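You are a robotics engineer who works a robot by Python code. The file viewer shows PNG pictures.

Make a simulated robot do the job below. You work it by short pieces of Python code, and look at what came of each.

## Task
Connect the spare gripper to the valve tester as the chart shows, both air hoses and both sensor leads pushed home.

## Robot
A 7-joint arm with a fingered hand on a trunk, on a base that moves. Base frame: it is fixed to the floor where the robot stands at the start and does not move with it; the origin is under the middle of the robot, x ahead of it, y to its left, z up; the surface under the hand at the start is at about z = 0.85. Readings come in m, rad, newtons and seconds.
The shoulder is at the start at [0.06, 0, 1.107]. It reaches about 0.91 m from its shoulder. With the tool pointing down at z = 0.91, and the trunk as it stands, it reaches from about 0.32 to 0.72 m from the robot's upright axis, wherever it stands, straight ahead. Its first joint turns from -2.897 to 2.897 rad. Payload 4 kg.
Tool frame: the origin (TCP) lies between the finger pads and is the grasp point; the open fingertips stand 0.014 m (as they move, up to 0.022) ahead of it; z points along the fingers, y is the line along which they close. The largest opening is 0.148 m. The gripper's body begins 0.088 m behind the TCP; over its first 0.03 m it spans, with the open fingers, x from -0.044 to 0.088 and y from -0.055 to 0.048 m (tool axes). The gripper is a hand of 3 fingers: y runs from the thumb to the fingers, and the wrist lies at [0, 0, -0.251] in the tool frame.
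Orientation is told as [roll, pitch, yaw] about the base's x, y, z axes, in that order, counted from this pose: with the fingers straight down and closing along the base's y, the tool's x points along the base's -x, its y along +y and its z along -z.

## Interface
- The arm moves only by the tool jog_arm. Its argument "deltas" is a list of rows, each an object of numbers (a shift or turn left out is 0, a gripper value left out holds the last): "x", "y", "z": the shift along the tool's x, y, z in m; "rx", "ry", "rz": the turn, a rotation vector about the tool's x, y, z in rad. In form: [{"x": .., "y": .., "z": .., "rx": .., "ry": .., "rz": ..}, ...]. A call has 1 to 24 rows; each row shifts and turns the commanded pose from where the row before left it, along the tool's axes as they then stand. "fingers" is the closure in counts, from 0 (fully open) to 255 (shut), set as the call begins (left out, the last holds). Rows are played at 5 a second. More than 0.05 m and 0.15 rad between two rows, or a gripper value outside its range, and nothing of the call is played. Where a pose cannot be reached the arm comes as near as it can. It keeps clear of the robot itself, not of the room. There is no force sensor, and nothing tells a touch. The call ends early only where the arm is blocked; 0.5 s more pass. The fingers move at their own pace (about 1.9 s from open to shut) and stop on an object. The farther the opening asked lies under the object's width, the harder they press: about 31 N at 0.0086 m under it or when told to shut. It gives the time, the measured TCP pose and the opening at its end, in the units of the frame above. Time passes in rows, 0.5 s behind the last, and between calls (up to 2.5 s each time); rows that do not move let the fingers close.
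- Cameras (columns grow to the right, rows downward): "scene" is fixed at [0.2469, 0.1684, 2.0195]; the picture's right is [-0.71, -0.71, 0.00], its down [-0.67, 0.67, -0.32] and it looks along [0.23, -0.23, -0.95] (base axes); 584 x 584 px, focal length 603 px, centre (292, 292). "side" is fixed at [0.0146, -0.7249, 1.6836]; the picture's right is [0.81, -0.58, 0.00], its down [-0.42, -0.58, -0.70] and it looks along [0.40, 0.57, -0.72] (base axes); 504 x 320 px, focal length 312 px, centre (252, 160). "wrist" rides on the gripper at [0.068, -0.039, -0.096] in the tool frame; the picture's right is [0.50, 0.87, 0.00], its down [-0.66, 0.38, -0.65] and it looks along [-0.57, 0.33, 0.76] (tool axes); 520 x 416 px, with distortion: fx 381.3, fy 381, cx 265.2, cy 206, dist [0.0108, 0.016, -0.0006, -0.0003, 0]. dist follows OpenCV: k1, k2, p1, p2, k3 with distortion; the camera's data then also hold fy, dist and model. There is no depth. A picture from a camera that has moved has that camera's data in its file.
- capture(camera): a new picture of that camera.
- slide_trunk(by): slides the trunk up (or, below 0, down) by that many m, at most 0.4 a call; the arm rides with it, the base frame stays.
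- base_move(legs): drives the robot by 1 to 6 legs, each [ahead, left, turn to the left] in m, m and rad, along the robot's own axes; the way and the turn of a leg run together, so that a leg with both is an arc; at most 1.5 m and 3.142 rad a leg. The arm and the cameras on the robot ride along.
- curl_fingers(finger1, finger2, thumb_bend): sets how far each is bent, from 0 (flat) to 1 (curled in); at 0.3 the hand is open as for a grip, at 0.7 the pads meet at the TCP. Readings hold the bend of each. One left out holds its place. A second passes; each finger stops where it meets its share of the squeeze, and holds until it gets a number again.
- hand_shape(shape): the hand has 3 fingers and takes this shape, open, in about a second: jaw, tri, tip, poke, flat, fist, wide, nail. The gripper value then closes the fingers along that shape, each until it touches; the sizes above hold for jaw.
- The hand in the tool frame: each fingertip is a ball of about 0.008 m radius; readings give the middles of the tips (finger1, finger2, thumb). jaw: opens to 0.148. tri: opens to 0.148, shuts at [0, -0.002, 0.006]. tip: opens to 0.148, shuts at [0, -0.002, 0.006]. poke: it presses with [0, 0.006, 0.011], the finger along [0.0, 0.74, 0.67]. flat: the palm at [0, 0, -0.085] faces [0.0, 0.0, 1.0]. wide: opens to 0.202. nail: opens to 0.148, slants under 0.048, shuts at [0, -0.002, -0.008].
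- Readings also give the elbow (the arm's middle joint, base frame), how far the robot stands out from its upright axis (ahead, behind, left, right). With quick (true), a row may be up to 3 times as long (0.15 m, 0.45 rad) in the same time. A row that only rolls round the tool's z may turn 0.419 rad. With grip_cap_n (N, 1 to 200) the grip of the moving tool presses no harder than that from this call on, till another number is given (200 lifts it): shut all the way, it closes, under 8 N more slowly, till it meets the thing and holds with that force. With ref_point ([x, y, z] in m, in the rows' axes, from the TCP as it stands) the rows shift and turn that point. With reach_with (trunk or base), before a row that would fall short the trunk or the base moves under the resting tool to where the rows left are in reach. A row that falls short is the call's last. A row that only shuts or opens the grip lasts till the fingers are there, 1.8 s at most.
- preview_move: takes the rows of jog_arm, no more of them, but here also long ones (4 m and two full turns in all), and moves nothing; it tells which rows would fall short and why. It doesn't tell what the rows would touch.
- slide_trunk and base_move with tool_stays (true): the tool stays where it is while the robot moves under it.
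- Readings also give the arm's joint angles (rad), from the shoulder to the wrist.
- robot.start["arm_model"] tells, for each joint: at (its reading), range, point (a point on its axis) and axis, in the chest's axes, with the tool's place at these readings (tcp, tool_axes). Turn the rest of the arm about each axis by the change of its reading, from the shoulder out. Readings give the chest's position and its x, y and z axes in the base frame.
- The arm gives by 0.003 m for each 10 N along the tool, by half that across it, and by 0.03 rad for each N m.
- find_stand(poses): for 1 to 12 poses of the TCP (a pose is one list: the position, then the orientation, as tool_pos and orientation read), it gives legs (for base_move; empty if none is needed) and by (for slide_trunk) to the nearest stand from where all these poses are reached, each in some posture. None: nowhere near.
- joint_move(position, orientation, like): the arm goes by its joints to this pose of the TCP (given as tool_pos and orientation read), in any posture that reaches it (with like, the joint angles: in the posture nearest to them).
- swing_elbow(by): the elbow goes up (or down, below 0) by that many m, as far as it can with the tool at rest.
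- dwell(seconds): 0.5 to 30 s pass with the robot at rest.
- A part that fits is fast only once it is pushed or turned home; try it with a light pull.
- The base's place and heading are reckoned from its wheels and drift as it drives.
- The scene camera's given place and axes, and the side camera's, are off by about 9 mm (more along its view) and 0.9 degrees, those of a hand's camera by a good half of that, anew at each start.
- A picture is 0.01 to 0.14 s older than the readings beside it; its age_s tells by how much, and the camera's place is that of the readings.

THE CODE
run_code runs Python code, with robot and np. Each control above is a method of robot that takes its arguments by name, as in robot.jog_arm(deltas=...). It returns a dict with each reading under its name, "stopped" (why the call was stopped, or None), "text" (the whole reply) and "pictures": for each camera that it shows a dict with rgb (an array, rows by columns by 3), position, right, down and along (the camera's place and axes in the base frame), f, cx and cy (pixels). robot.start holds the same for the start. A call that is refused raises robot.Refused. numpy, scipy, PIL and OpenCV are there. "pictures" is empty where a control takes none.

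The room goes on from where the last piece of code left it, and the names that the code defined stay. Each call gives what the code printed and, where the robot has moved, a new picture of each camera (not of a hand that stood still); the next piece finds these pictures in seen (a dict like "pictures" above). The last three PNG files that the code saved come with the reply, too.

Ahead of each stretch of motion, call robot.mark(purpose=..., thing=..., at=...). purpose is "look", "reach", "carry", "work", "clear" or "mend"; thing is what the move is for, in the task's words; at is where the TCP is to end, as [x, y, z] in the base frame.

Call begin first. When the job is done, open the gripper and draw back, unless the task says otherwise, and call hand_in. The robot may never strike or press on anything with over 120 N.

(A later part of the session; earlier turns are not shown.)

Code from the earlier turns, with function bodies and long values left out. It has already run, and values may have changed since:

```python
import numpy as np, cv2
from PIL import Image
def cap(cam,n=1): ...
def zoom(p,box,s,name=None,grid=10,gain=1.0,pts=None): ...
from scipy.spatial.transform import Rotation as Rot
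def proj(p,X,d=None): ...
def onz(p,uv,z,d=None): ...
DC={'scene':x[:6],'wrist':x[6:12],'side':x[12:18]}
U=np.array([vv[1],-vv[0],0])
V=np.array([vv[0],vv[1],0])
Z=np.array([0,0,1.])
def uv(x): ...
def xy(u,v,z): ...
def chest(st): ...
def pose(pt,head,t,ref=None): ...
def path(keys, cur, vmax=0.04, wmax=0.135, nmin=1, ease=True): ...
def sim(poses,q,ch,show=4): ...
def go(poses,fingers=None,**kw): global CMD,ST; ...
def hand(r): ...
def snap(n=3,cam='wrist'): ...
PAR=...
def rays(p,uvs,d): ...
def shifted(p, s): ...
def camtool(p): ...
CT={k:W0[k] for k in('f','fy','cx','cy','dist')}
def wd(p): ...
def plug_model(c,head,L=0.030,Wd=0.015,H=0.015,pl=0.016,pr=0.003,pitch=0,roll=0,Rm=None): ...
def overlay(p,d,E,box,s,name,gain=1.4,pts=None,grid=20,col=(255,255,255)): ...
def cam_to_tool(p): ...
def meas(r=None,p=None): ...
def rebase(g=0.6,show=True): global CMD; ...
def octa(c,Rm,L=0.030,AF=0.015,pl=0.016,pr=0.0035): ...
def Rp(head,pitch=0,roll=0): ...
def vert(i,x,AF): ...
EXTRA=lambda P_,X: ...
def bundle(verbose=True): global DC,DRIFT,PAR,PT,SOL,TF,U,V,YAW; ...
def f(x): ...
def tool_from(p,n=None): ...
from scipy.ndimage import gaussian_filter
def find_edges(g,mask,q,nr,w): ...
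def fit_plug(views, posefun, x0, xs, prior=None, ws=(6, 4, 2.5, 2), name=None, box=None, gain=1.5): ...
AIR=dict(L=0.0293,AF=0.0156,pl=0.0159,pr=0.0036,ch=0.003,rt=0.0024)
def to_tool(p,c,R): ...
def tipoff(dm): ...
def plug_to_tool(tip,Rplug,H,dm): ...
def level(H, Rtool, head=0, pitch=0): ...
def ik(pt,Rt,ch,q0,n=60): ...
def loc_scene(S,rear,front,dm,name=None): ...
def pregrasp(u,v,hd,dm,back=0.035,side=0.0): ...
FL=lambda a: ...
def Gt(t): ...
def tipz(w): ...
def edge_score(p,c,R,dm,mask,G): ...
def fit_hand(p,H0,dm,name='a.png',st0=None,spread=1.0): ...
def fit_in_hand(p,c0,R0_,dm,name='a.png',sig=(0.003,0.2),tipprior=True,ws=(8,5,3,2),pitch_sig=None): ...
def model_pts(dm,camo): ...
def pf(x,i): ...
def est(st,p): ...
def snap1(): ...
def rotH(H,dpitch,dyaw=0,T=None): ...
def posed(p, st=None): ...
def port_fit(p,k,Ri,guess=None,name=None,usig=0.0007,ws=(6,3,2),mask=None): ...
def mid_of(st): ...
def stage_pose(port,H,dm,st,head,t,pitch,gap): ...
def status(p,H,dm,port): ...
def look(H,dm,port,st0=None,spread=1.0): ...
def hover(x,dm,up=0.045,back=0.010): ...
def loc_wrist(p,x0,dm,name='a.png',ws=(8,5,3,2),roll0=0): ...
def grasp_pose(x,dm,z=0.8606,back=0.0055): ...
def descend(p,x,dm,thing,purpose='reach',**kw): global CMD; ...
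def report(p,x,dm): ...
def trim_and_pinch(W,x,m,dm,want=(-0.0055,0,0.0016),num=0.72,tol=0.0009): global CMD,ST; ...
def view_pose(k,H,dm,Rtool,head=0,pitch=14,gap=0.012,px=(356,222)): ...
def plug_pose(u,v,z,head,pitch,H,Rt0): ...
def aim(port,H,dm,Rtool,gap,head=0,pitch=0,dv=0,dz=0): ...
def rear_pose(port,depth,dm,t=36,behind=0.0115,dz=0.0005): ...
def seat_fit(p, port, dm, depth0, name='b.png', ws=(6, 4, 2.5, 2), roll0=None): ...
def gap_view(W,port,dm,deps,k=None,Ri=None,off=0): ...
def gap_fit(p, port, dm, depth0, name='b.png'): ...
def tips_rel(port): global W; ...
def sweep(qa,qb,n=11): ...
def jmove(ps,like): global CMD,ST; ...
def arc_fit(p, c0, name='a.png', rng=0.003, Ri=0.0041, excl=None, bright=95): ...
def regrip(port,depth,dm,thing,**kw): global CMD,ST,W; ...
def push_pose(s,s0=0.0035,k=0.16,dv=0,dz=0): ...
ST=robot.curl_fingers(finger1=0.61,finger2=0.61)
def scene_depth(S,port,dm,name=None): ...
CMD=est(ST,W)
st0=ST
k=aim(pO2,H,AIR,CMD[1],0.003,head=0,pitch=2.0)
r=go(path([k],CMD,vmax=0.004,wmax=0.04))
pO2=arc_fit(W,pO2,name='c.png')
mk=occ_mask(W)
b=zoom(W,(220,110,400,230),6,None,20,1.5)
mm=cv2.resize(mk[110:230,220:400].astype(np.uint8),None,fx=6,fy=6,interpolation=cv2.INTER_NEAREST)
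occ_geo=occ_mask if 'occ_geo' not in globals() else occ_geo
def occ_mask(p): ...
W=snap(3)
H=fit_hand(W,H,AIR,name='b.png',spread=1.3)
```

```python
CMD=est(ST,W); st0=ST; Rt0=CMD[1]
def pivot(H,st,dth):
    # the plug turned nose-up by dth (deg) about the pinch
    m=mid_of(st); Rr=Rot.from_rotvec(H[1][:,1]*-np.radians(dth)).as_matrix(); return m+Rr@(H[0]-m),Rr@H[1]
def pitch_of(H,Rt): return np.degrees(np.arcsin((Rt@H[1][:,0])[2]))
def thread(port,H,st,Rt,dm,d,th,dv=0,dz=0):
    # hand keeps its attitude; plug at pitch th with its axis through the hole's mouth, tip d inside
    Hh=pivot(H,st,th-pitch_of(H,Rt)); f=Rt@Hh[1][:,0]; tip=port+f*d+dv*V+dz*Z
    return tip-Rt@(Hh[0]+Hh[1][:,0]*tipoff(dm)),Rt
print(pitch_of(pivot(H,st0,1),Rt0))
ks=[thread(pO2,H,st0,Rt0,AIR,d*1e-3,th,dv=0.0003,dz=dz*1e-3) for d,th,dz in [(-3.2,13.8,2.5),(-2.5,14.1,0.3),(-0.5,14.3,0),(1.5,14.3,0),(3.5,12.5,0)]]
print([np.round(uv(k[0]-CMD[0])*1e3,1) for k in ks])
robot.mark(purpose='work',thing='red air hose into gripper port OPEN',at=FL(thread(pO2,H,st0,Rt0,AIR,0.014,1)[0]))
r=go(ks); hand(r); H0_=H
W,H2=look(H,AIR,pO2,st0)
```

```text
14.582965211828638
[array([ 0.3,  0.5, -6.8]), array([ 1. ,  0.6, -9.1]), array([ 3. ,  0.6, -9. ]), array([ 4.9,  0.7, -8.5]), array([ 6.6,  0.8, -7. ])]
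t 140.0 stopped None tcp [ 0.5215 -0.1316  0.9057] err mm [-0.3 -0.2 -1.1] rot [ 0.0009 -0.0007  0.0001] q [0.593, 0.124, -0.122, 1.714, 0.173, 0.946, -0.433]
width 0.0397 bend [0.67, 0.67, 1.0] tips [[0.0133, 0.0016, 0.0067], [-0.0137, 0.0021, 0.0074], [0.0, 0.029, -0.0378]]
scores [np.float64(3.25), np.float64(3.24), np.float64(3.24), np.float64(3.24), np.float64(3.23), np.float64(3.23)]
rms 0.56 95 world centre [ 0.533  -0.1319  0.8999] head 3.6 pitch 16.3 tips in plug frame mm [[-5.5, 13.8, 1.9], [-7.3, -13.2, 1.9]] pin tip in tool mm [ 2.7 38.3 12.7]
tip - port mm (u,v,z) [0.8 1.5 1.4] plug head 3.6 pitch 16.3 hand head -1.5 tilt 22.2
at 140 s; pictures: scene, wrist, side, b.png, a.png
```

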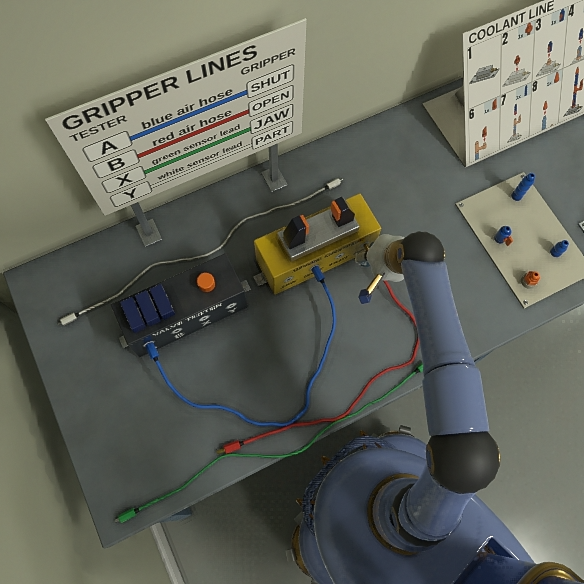

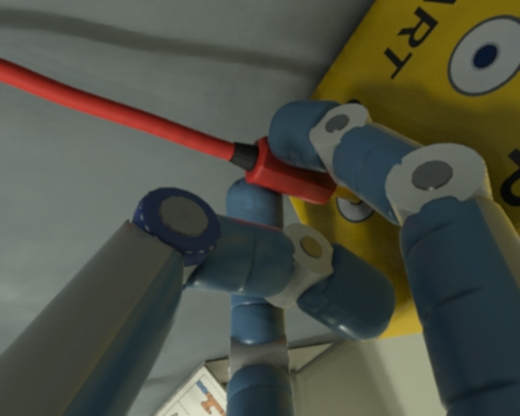

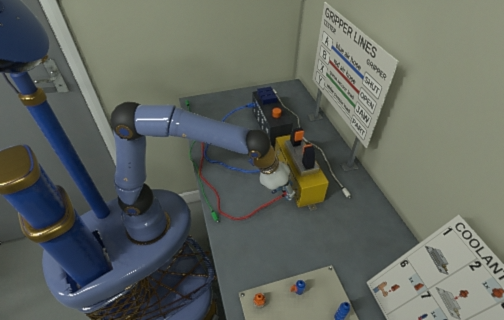

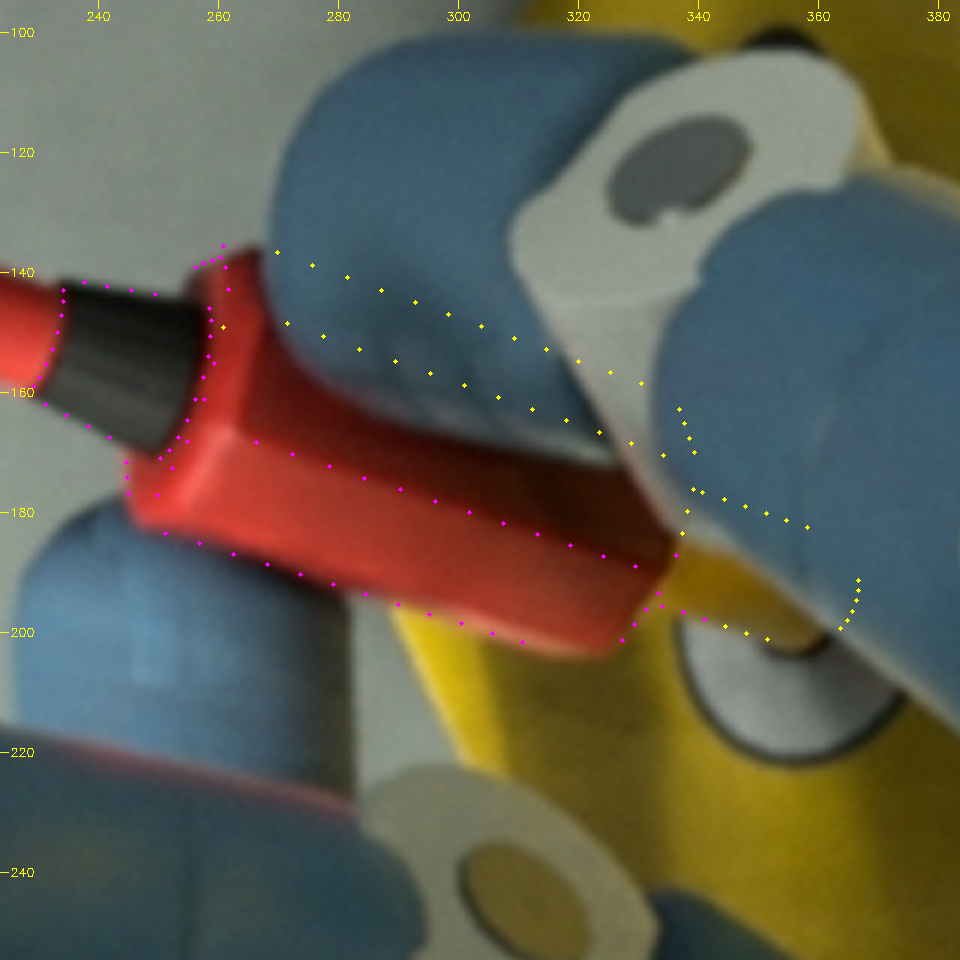

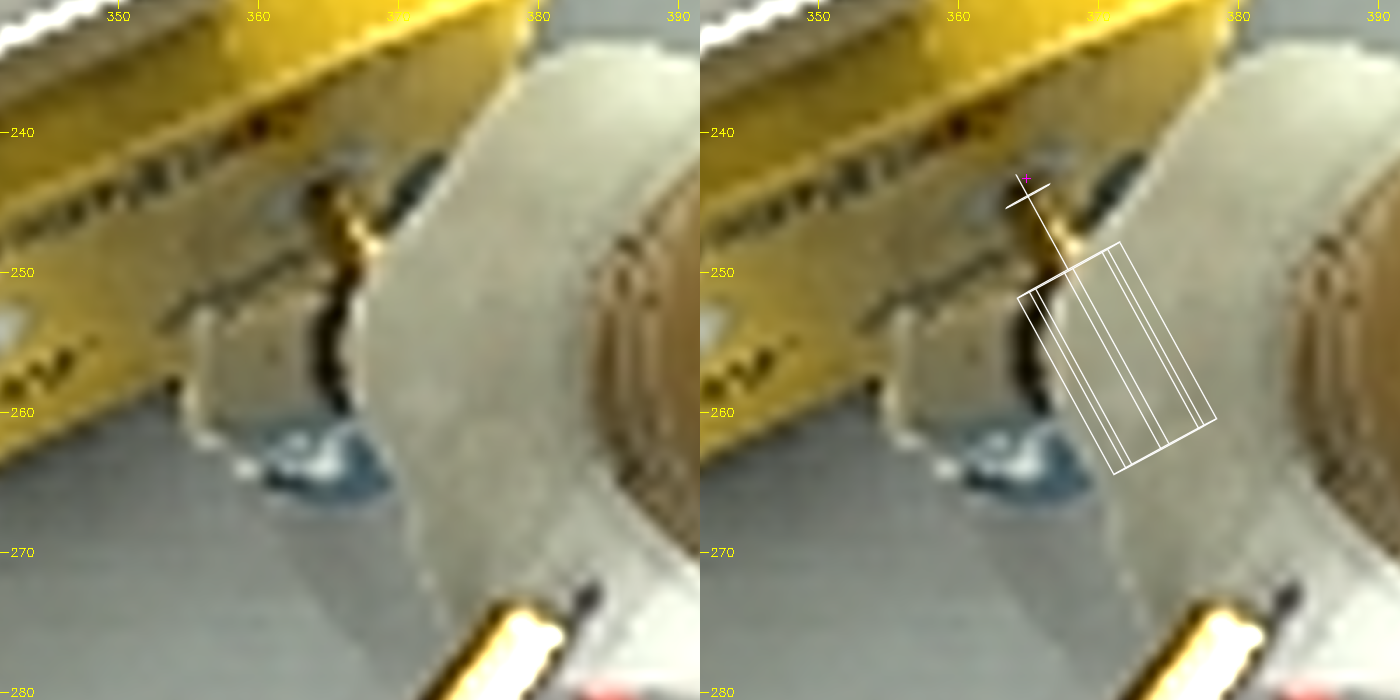

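```python
CMD=est(ST,W); c0=CMD; st0=ST
ks=[(c0[0]+(a*U+b*V+c*Z)*1e-3,c0[1]) for a,b,c in [(1.2,0.2,2.2),(2.7,0.5,4.6),(4.3,0.8,6.8),(6.2,1,8.3),(8.3,1,9.1),(10.3,1,9.4)]]
r=go(ks); hand(r)
W,H2=look(pivot(H2,st0,-12),AIR,pO2,st0,spread=1.3)
```

```text
t 141.7 stopped None tcp [ 0.5305 -0.13    0.9151] err mm [-1.7  0.2  0.6] rot [-0.0006  0.0047 -0.0012] q [0.586, 0.145, -0.12, 1.655, 0.166, 0.984, -0.414]
width 0.0402 bend [0.68, 0.67, 1.0] tips [[0.0127, -0.001, 0.0069], [-0.0138, 0.0, 0.007], [0.0, 0.029, -0.0378]]
scores [np.float64(3.18), np.float64(3.17), np.float64(3.17), np.float64(3.17), np.float64(3.17), np.float64(3.16)]
rms 0.63 89 world centre [ 0.5399 -0.1302  0.9065] head 0.5 pitch -0.1 tips in plug frame mm [[-6.1, 13.2, 1.2], [-6.1, -13.3, 1.6]] pin tip in tool mm [ 0.8 32.9 21.9]
tip - port mm (u,v,z) [8.5 1.1 0.2] plug head 0.5 pitch -0.1 hand head -1.4 tilt 21.9
at 142 s; pictures: scene, wrist, side, b.png, a.png
```

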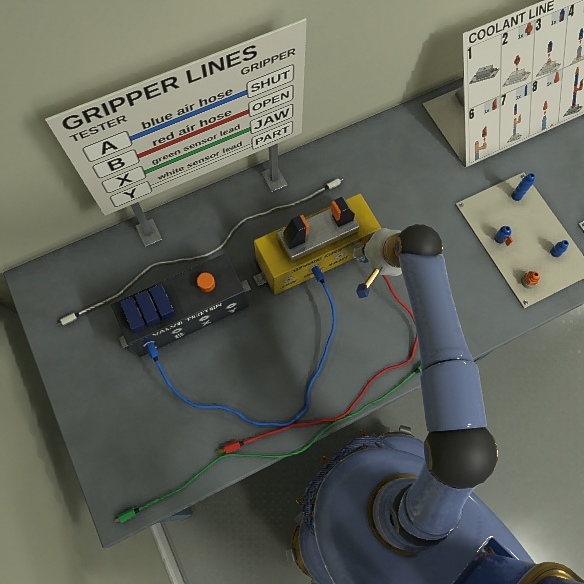

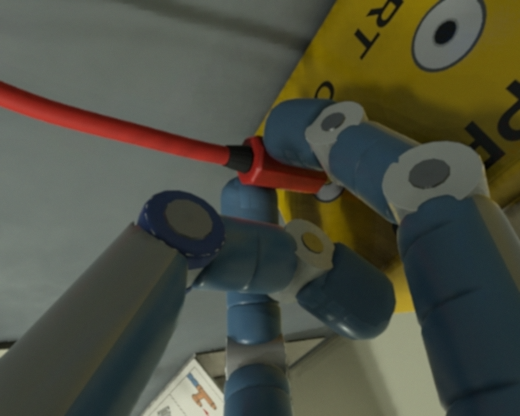

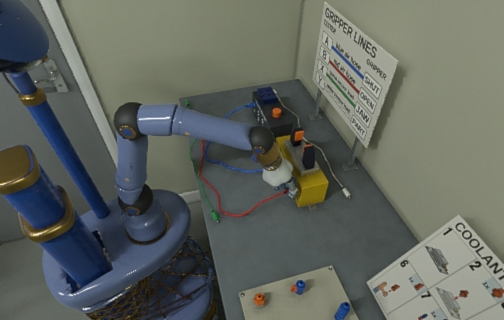

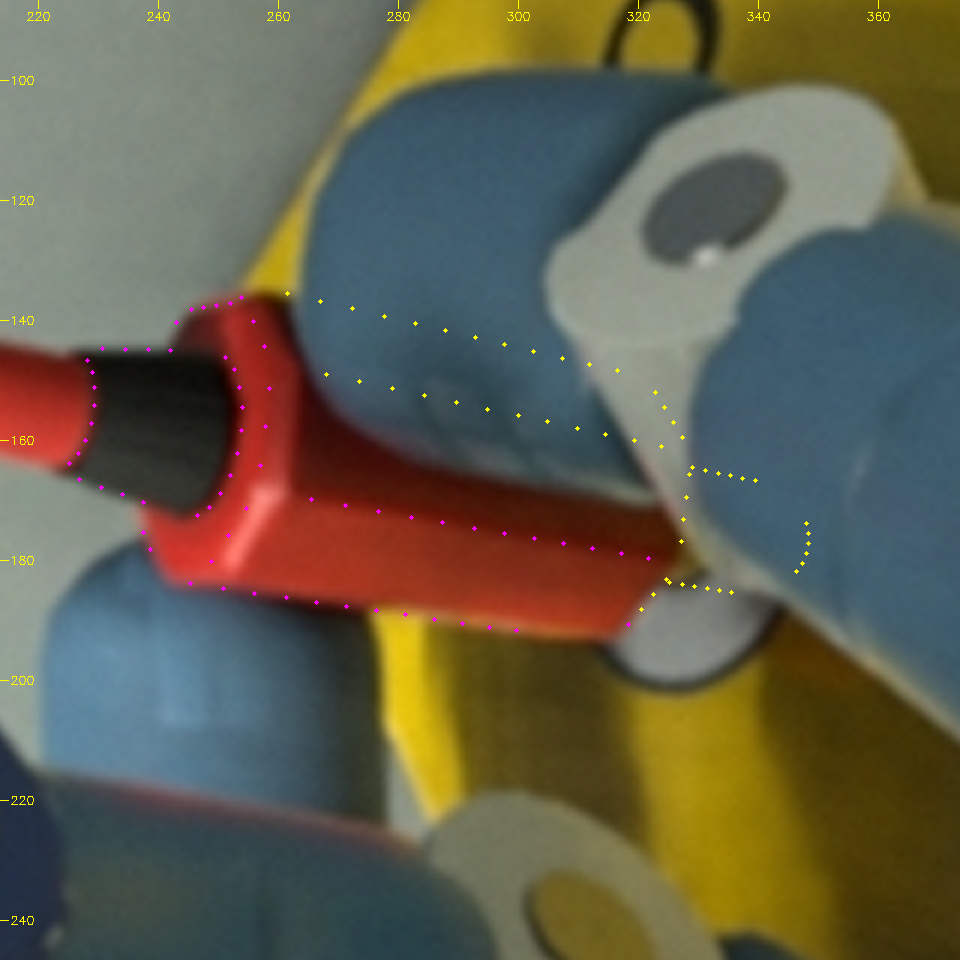

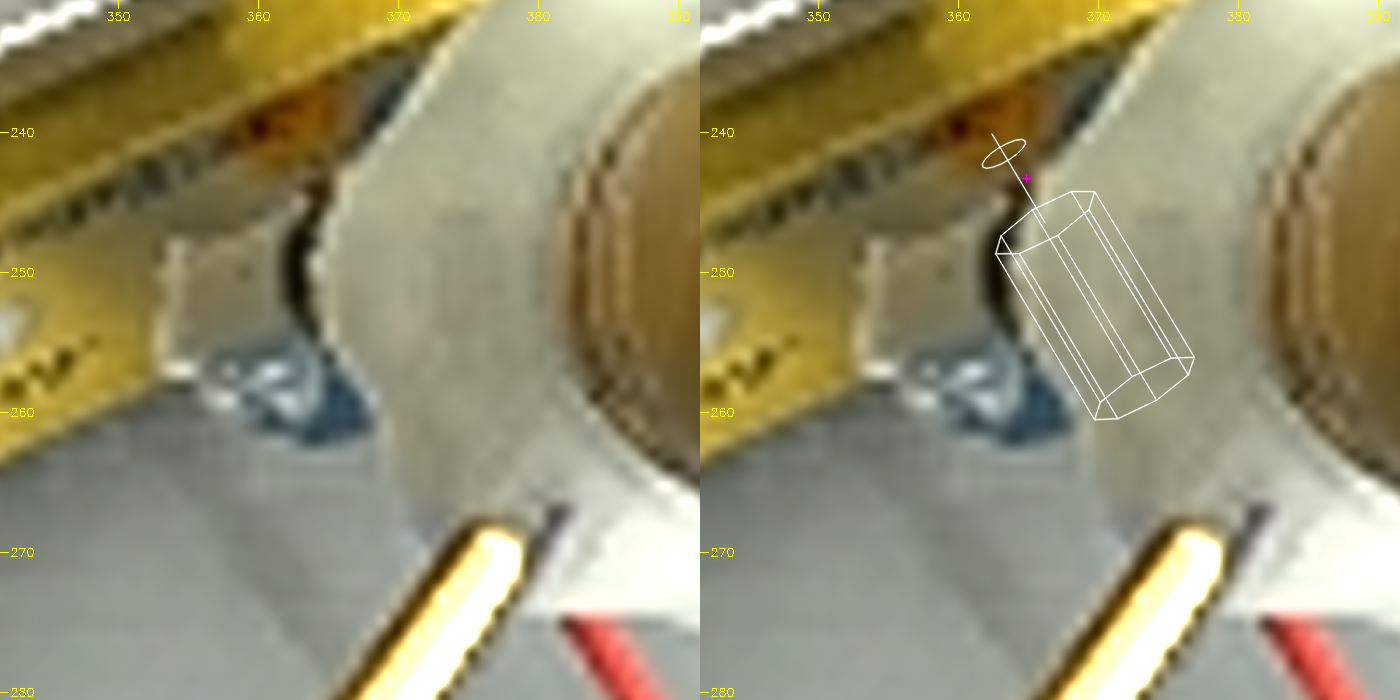

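```python
out=regrip(pO2,0.0085,AIR,'red air hose: press home in OPEN')
S=cap('scene',4); zoom(S,(200,320,470,480),4.5,'a.png',20,1.4)
```

```text
width 0.037 bend [0.61, 0.61, 1.0] tips [[0.0209, 0.0121, 0.006], [-0.0218, 0.012, 0.0051], [0.0, 0.029, -0.0378]]
depth mm 8.2 of 15.9 dv,dz [0.2 0.1] head,pitch,roll [-0.3 -0.6 -0.9] rms 0.76 149 score 3.01
t 144.3 stopped None tcp [ 0.5055 -0.1322  0.9095] err mm [ 0.7 -1.2 -0.1] rot [0.003  0.0033 0.0017] q [0.642, -0.042, -0.15, 1.977, 0.428, 0.679, -0.728]
width 0.0375 bend [0.7, 0.68, 1.0] tips [[0.0068, 0.0036, 0.0055], [-0.0096, 0.0039, 0.0067], [-0.0007, 0.0276, -0.0399]]
tips - port [[-49.1, 7.1, 1.1], [-48.1, -9.3, 0.2]] tip y 3.8
depth mm 8.1 of 15.9 dv,dz [ 0.1 -0.1] head,pitch,roll [ 0.3 -0.2 37.4] rms 0.20 41 score 1.29
at 146 s; pictures: scene, wrist, side, c.png, b.png, a.png
```

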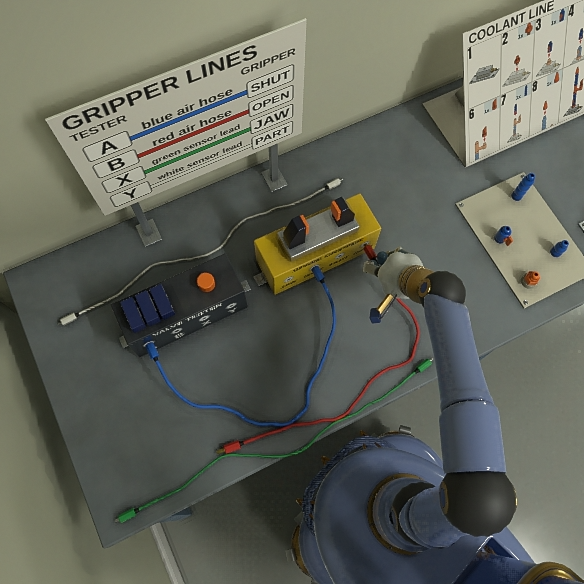

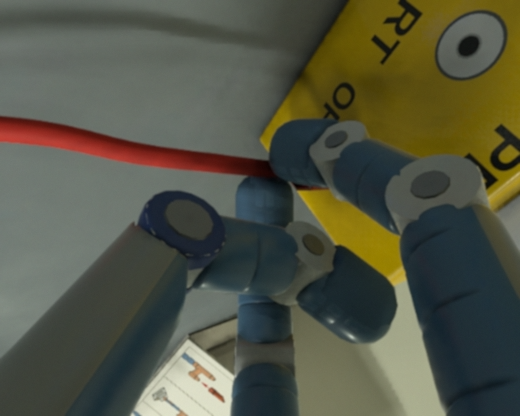

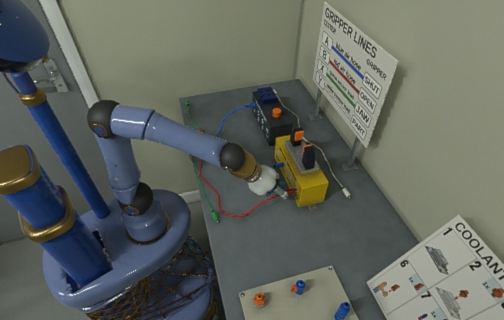

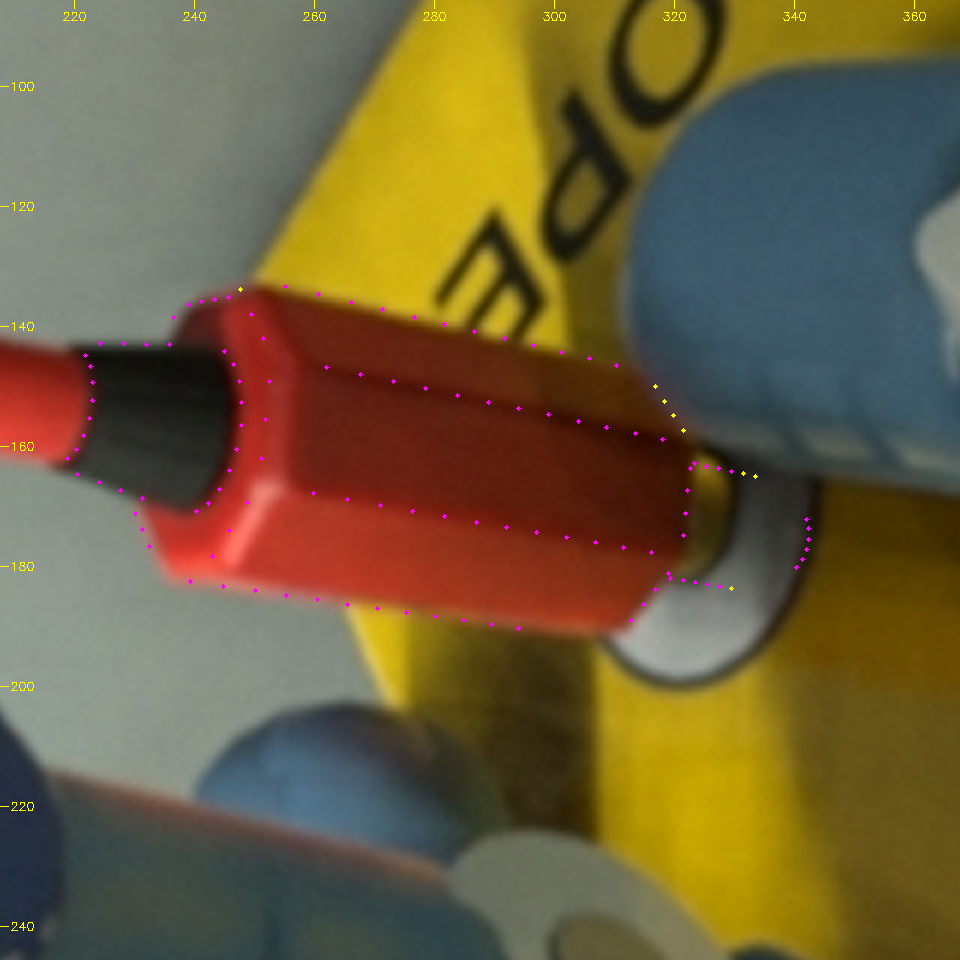

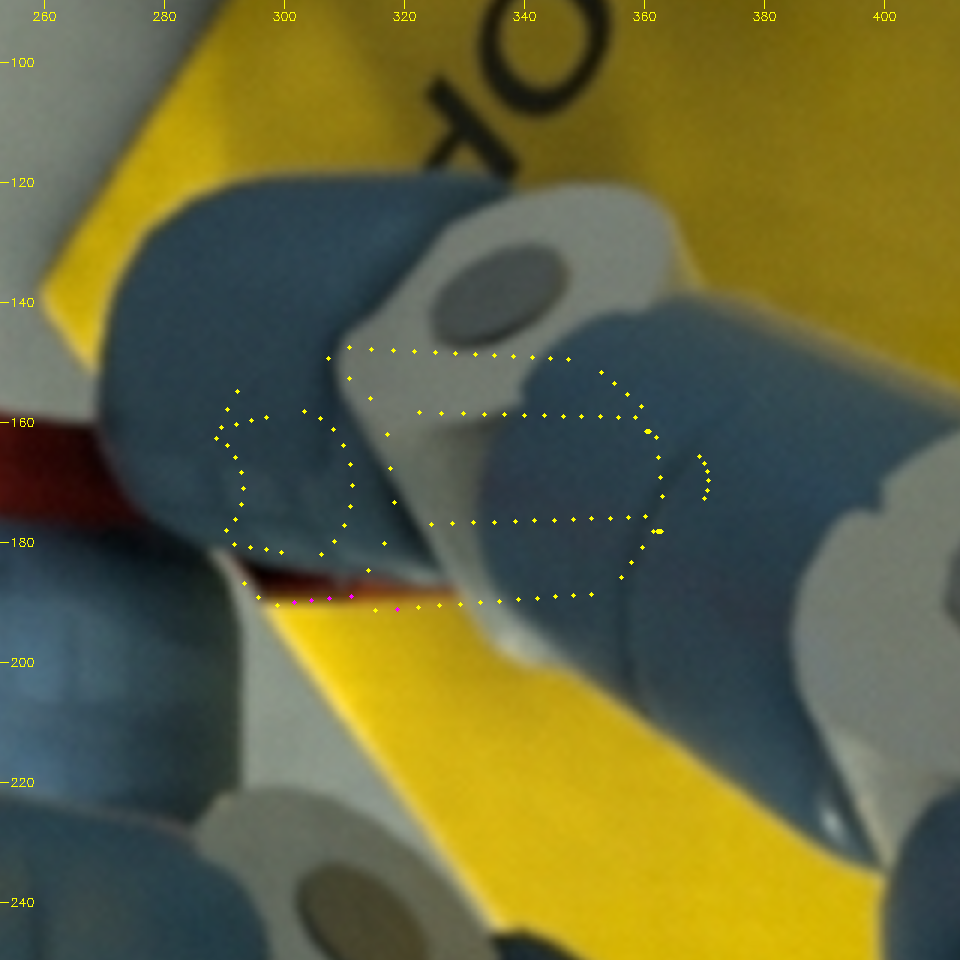

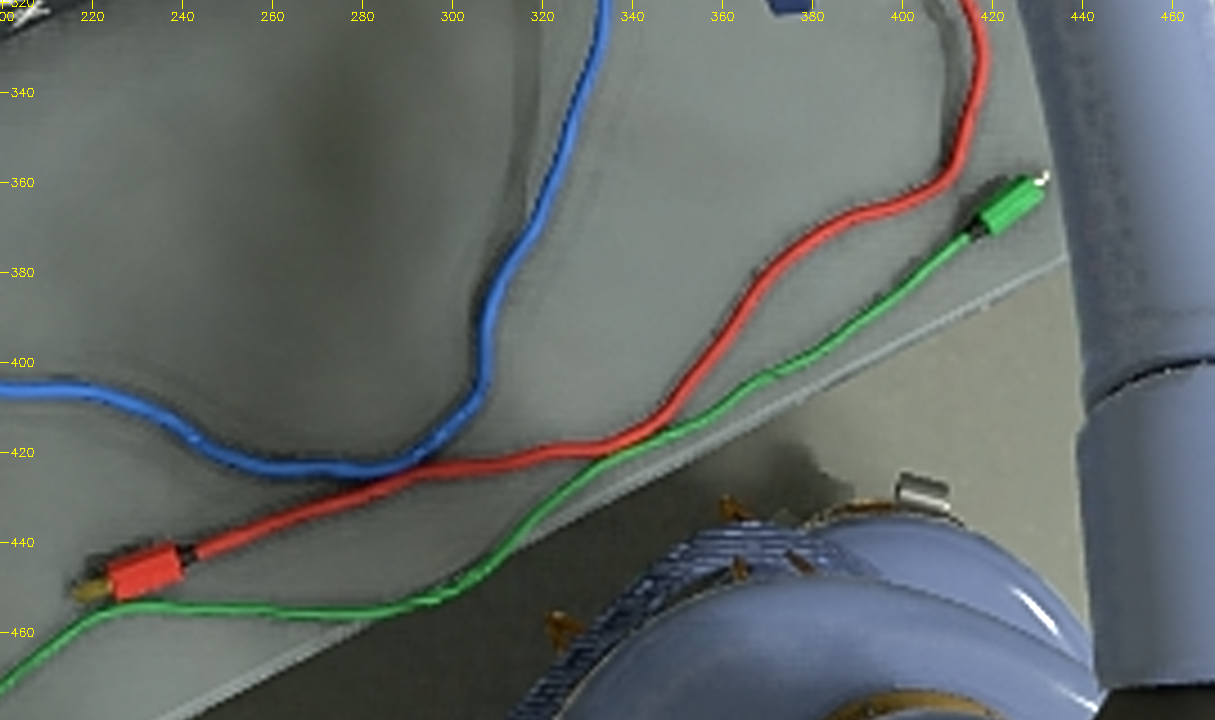

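```python
W=snap1(); CMD=est(ST,W); N0=CMD
ks=[push_pose(s*1e-3,k=0.14,dv=0.0008,dz=-0.0004) for s in (3,6,9,12,15,18,20.5,22.5)]
robot.mark(purpose='work',thing='red air hose: press home in OPEN',at=FL(ks[-1][0]))
r=go(ks); hand(r); m=tips_rel(pO2)
zoom(W,(200,80,420,260),4.5,'a.png',20,1.5)
```

```text
t 147.5 stopped None tcp [ 0.5211 -0.1309  0.9147] err mm [-7.6 -1.   2.6] rot [-0.0012  0.01   -0.0011] q [0.632, 0.002, -0.141, 1.918, 0.405, 0.696, -0.686]
width 0.0391 bend [0.7, 0.7, 1.0] tips [[0.0077, -0.0011, 0.0067], [-0.0089, -0.0015, 0.0061], [0.0002, 0.0285, -0.0394]]
tips - port [[-38.3, 7.9, 1.8], [-39.0, -8.7, 1.9]] tip y -1.3
at 148 s; pictures: scene, wrist, side, a.png
```

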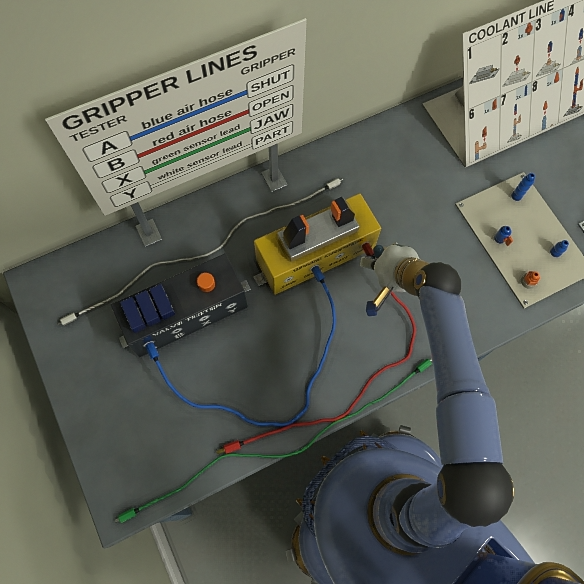

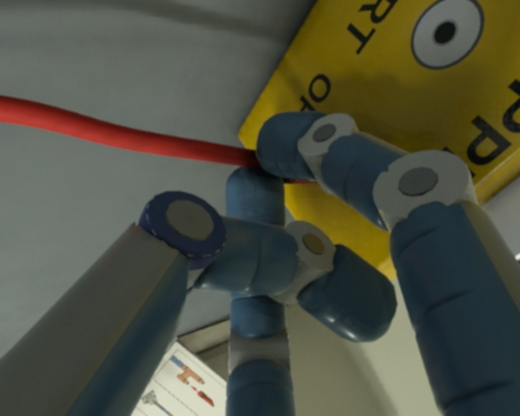

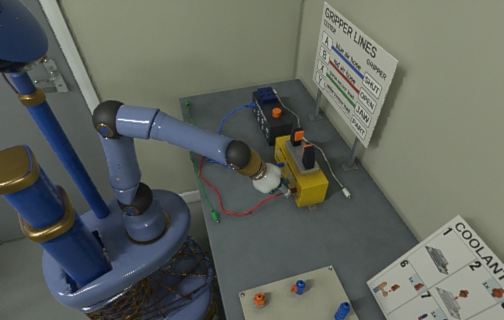

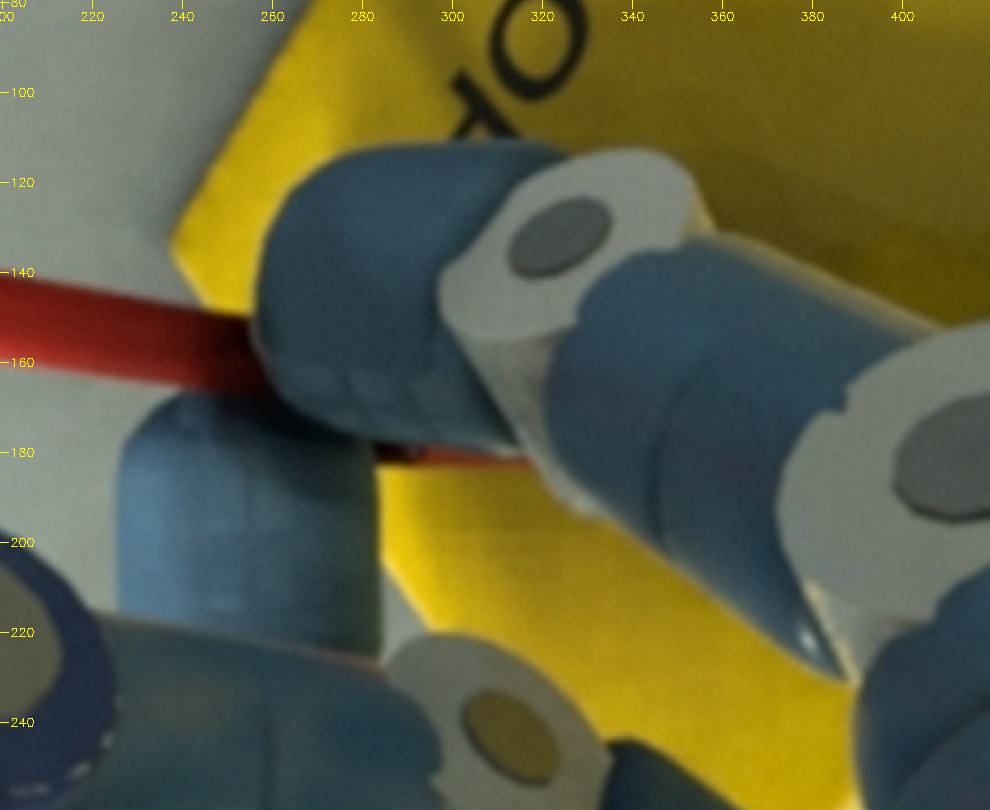

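```python
r=go([push_pose(0.0238,k=0.14,dv=0.0008,dz=-0.001),push_pose(0.025,k=0.14,dv=0.0008,dz=-0.0016)]); m=tips_rel(pO2)
robot.mark(purpose='work',thing='red air hose: light pull at OPEN',at=FL(N0[0]+0.004*U))
r=go([(N0[0]+s*U+z*Z+0.0008*V,N0[1]) for s,z in [(0.019,0.001),(0.013,0.0),(0.008,-0.0006),(0.005,-0.0009),(0.0035,-0.001)]]); hand(r); m=tips_rel(pO2)
ST=robot.curl_fingers(finger1=0.61,finger2=0.61); W=snap(3); xg=gap_fit(W,pO2,AIR,0.0148); WO=W
S=cap('scene',4); zoom(S,(195,415,275,475),12,'a.png',10,1.4)
```

```text
t 148.4 stopped None tcp [ 0.5227 -0.1307  0.913 ] err mm [-8.5 -0.7  1.8] rot [-0.0012  0.01   -0.0031] q [0.63, 0.009, -0.14, 1.911, 0.405, 0.695, -0.682]
tips - port [[-38.1, 7.9, 1.6], [-37.6, -9.0, 1.5]] tip y -2.2
t 150.1 stopped None tcp [ 0.5115 -0.1296  0.908 ] err mm [ 1.8  0.3 -0.8] rot [-0.0021 -0.005  -0.0002] q [0.634, -0.031, -0.147, 1.972, 0.428, 0.667, -0.719]
width 0.0364 bend [0.7, 0.69, 1.0] tips [[0.0079, 0.0043, 0.0061], [-0.0093, 0.0042, 0.0057], [-0.0004, 0.0271, -0.0385]]
tips - port [[-42.5, 8.9, -0.7], [-42.8, -8.3, -0.5]] tip y 4.2
depth mm 15.9 of 15.9 dv,dz [-0.4 -0.5] head,pitch,roll [0.7 2.8 1.4] rms 0.55 111 score 2.91
GAP mm 2.3 +- 0.5 dv,dz [0.5 0.6] head,pitch [0.  2.5] ring pts 17 rms 0.71
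at 151 s; pictures: scene, wrist, side, b.png, a.png
```

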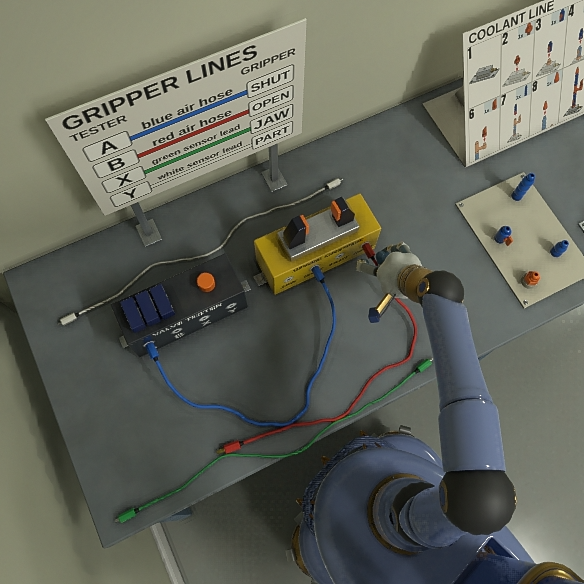

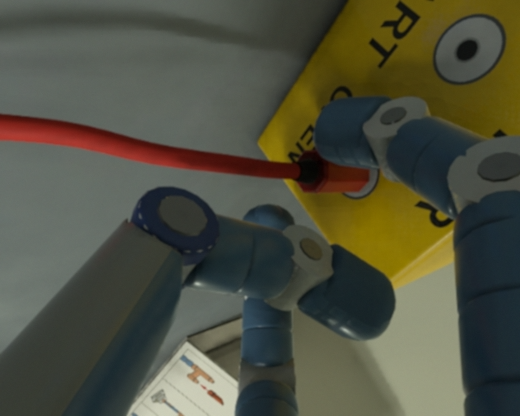

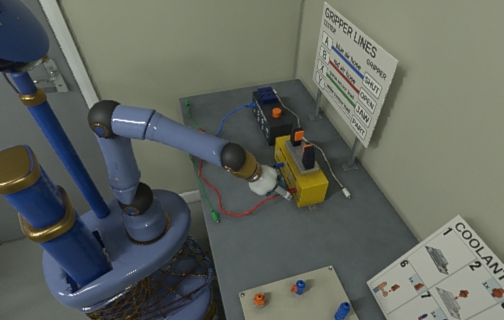

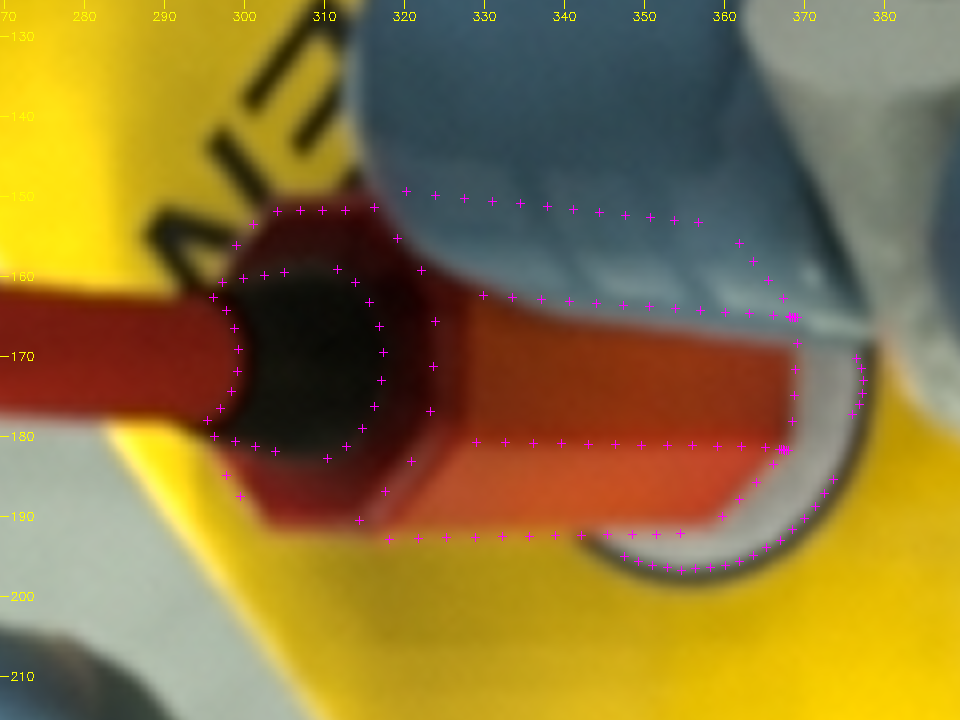

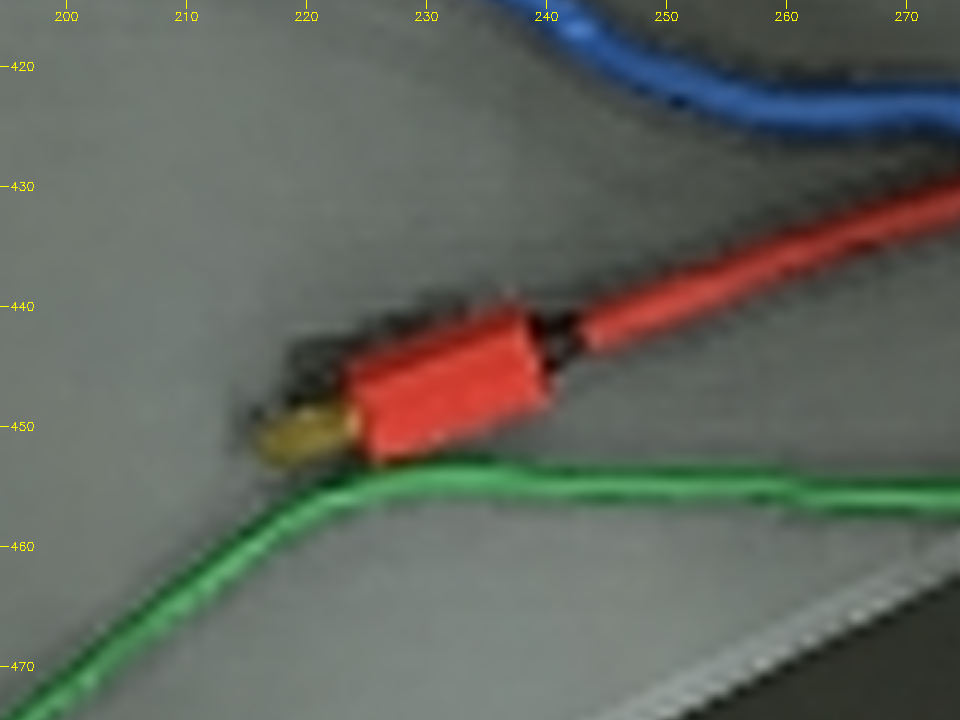

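```python
xr=loc_scene(S,(239,444),(224.5,449),AIR,'a.png')
def trace(S,col,xs,y0,y1,z):
    out=[]
    I=S['rgbf']; sc={'g':I[...,1]-(I[...,0]+I[...,2])/2,'b':I[...,2]-(I[...,0]+I[...,1])/2,'r':I[...,0]-(I[...,1]+I[...,2])/2}[col]
    for x_ in xs:
        pr=np.clip(sc[y0:y1,x_]-0.4*sc[y0:y1,x_].max(),0,None); out.append(onz(S,(x_,y0+(pr*np.arange(len(pr))).sum()/pr.sum()),PAR['zt']+z,DC['scene']))
    return np.array(out)
c=xy(xr[0],xr[1],0.859); Rq=Rp(xr[2])
for col,xs,y0,y1,z in (('g',range(215,275,5),445,470,0.002),('b',range(235,280,5),405,430,0.003),('r',range(245,280,5),425,448,0.005)):
    print(col,np.round((trace(S,col,xs,y0,y1,z)-c)@Rq*1e3).astype(int)[:,:2].tolist())
W=snap1(); CMD=est(ST,W); ch=chest(ST)
k1=(CMD[0]+0.03*Z-0.008*U,CMD[1]); k2=pose(xy(0.47,-0.10,0.975),6,30)
pp=path([k1,k2],CMD,vmax=0.035); print(len(pp)); q1=sim(pp,ST['joint angles'],ch,9)
g=grasp_pose(xr,AIR); hv=(g[0]+Rq@np.array([-0.03,-0.003,0.04]),g[1])
qs,e=ik(hv[0],hv[1],ch,[-0.4,0.0,0,2.0,0,1.0,-0.7],150); print('goal',np.round(qs,2),e); sweep(q1,qs)
for off in ([-0.03,-0.003,0.04],[-0.03,-0.003,0.02],[-0.03,-0.003,0.002]):
    pt=g[0]+Rq@np.array(off); print(off,np.round(proj(CT,(np.array([c-Rq[:,0]*0.0146,c+Rq[:,0]*0.0146])-pt)@g[1],DC['wrist'])))
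```

```text
picked [0.3206 0.2815] 82.3 fit [ 0.3207  0.281  83.7481] sd [0.0002 0.0002 0.758 ] 0.3968040985280574 107
g [[38, 13], [28, 10], [18, 10], [9, 12], [0, 15], [-9, 19], [-18, 23], [-27, 26], [-36, 29], [-44, 33], [-53, 38], [-62, 41]]
b [[-26, -60], [-33, -51], [-40, -41], [-47, -34], [-55, -28], [-64, -22], [-73, -19], [-82, -16], [-91, -12]]
r [[-26, 0], [-36, 0], [-46, 0], [-56, 0], [-66, 0], [-76, 0], [-86, 1]]
3
0 [ 0.64 -0.07 -0.15  1.92  0.38  0.76 -0.67] d 0.437 elbow [0.07 0.01 1.2 ] err 0.0000
2 [ 0.63 -0.16 -0.13  1.86  0.28  1.01 -0.63] d 0.454 elbow [0.04 0.02 1.2 ] err 0.0000
goal [-0.12 -0.23 -0.    2.09  0.37  1.09 -1.15] 1.895480926116248e-16
0.0 tcp [ 0.459 -0.101  0.975] cam [ 0.37  -0.042  1.039] elbow [0.04 0.02 1.2 ] toolz [ 0.5   0.05 -0.87]
0.1 tcp [ 0.461 -0.061  0.968] cam [ 0.366 -0.013  1.032] elbow [0.04 0.02 1.2 ] toolz [ 0.47  0.11 -0.87]
0.2 tcp [ 0.459 -0.021  0.96 ] cam [0.36  0.014 1.026] elbow [0.03 0.02 1.2 ] toolz [ 0.44  0.16 -0.88]
0.3 tcp [0.453 0.019 0.952] cam [0.351 0.04  1.019] elbow [0.03 0.02 1.2 ] toolz [ 0.4   0.21 -0.89]
0.4 tcp [0.443 0.056 0.945] cam [0.34  0.065 1.013] elbow [0.03 0.02 1.2 ] toolz [ 0.36  0.25 -0.9 ]
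0.5 tcp [0.43  0.092 0.937] cam [0.327 0.087 1.006] elbow [0.03 0.01 1.2 ] toolz [ 0.31  0.29 -0.9 ]
0.6 tcp [0.413 0.126 0.93 ] cam [0.313 0.108 1.   ] elbow [0.03 0.01 1.2 ] toolz [ 0.26  0.32 -0.91]
0.7 tcp [0.393 0.157 0.923] cam [0.297 0.127 0.994] elbow [0.02 0.01 1.19] toolz [ 0.21  0.34 -0.92]
0.8 tcp [0.371 0.186 0.916] cam [0.28  0.143 0.988] elbow [0.02 0.01 1.19] toolz [ 0.15  0.36 -0.92]
0.9 tcp [0.346 0.212 0.909] cam [0.262 0.158 0.983] elbow [0.02 0.   1.19] toolz [ 0.1   0.37 -0.92]
1.0 tcp [0.319 0.234 0.903] cam [0.243 0.17  0.977] elbow [0.02 0.   1.19] toolz [ 0.04  0.37 -0.93]
[-0.03, -0.003, 0.04] [[299. 112.]
 [346. 128.]]
[-0.03, -0.003, 0.02] [[318. 143.]
 [366. 157.]]
[-0.03, -0.003, 0.002] [[338. 175.]
 [387. 186.]]
at 151 s; pictures: a.png
```

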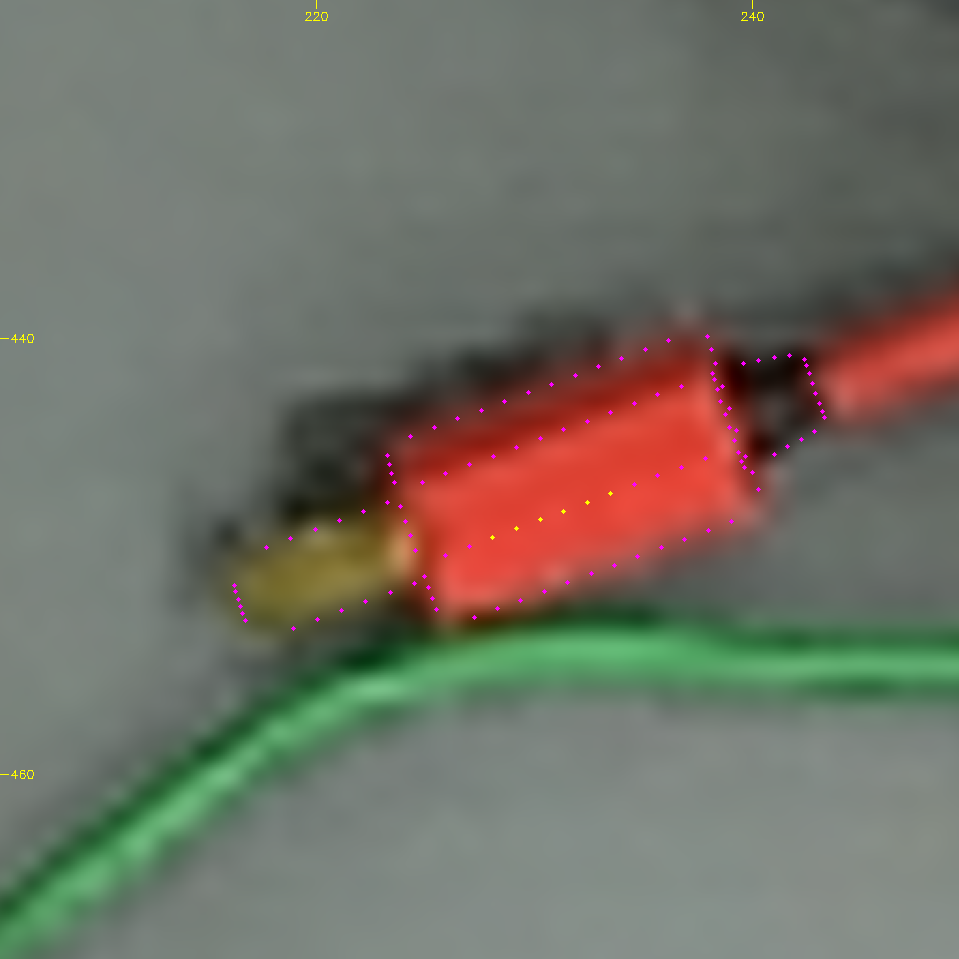

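```python
hv=(g[0]+Rq@np.array([-0.033,-0.004,0.04]),g[1])
qs,e=ik(hv[0],hv[1],ch,[-0.4,0.0,0,2.0,0,1.0,-0.7],150)
robot.mark(purpose='clear',thing='red air hose',at=FL(k2[0]))
go(pp)
robot.mark(purpose='reach',thing='red air hose (left plug)',at=FL(g[0]))
r=jmove(hv,qs); hand(r)
W=snap1(); x=loc_wrist(W,xr,AIR,ws=(6,4,3,2))
```

```text
t 152.3 stopped None tcp [ 0.4591 -0.1011  0.9768] err mm [0.2 0.  1.4] rot [-0.0014 -0.0056 -0.003 ] q [0.627, -0.169, -0.133, 1.855, 0.281, 1.005, -0.632]
t 154.1 stopped None tcp [0.3188 0.2321 0.9022] err mm [-0.5  0.8 -0.4] rot [-0.0014  0.0017  0.    ] q [-0.082, -0.23, 0.024, 2.091, 0.374, 1.105, -1.164]
width 0.037 bend [0.61, 0.61, 1.0] tips [[0.0211, 0.0128, 0.0057], [-0.0219, 0.0132, 0.0061], [0.0001, 0.0279, -0.0381]]
plug [ 0.3213  0.2812 83.4476 -9.8605  0.2391] rms 0.56 46
at 154 s; pictures: scene, wrist, side, a.png
```

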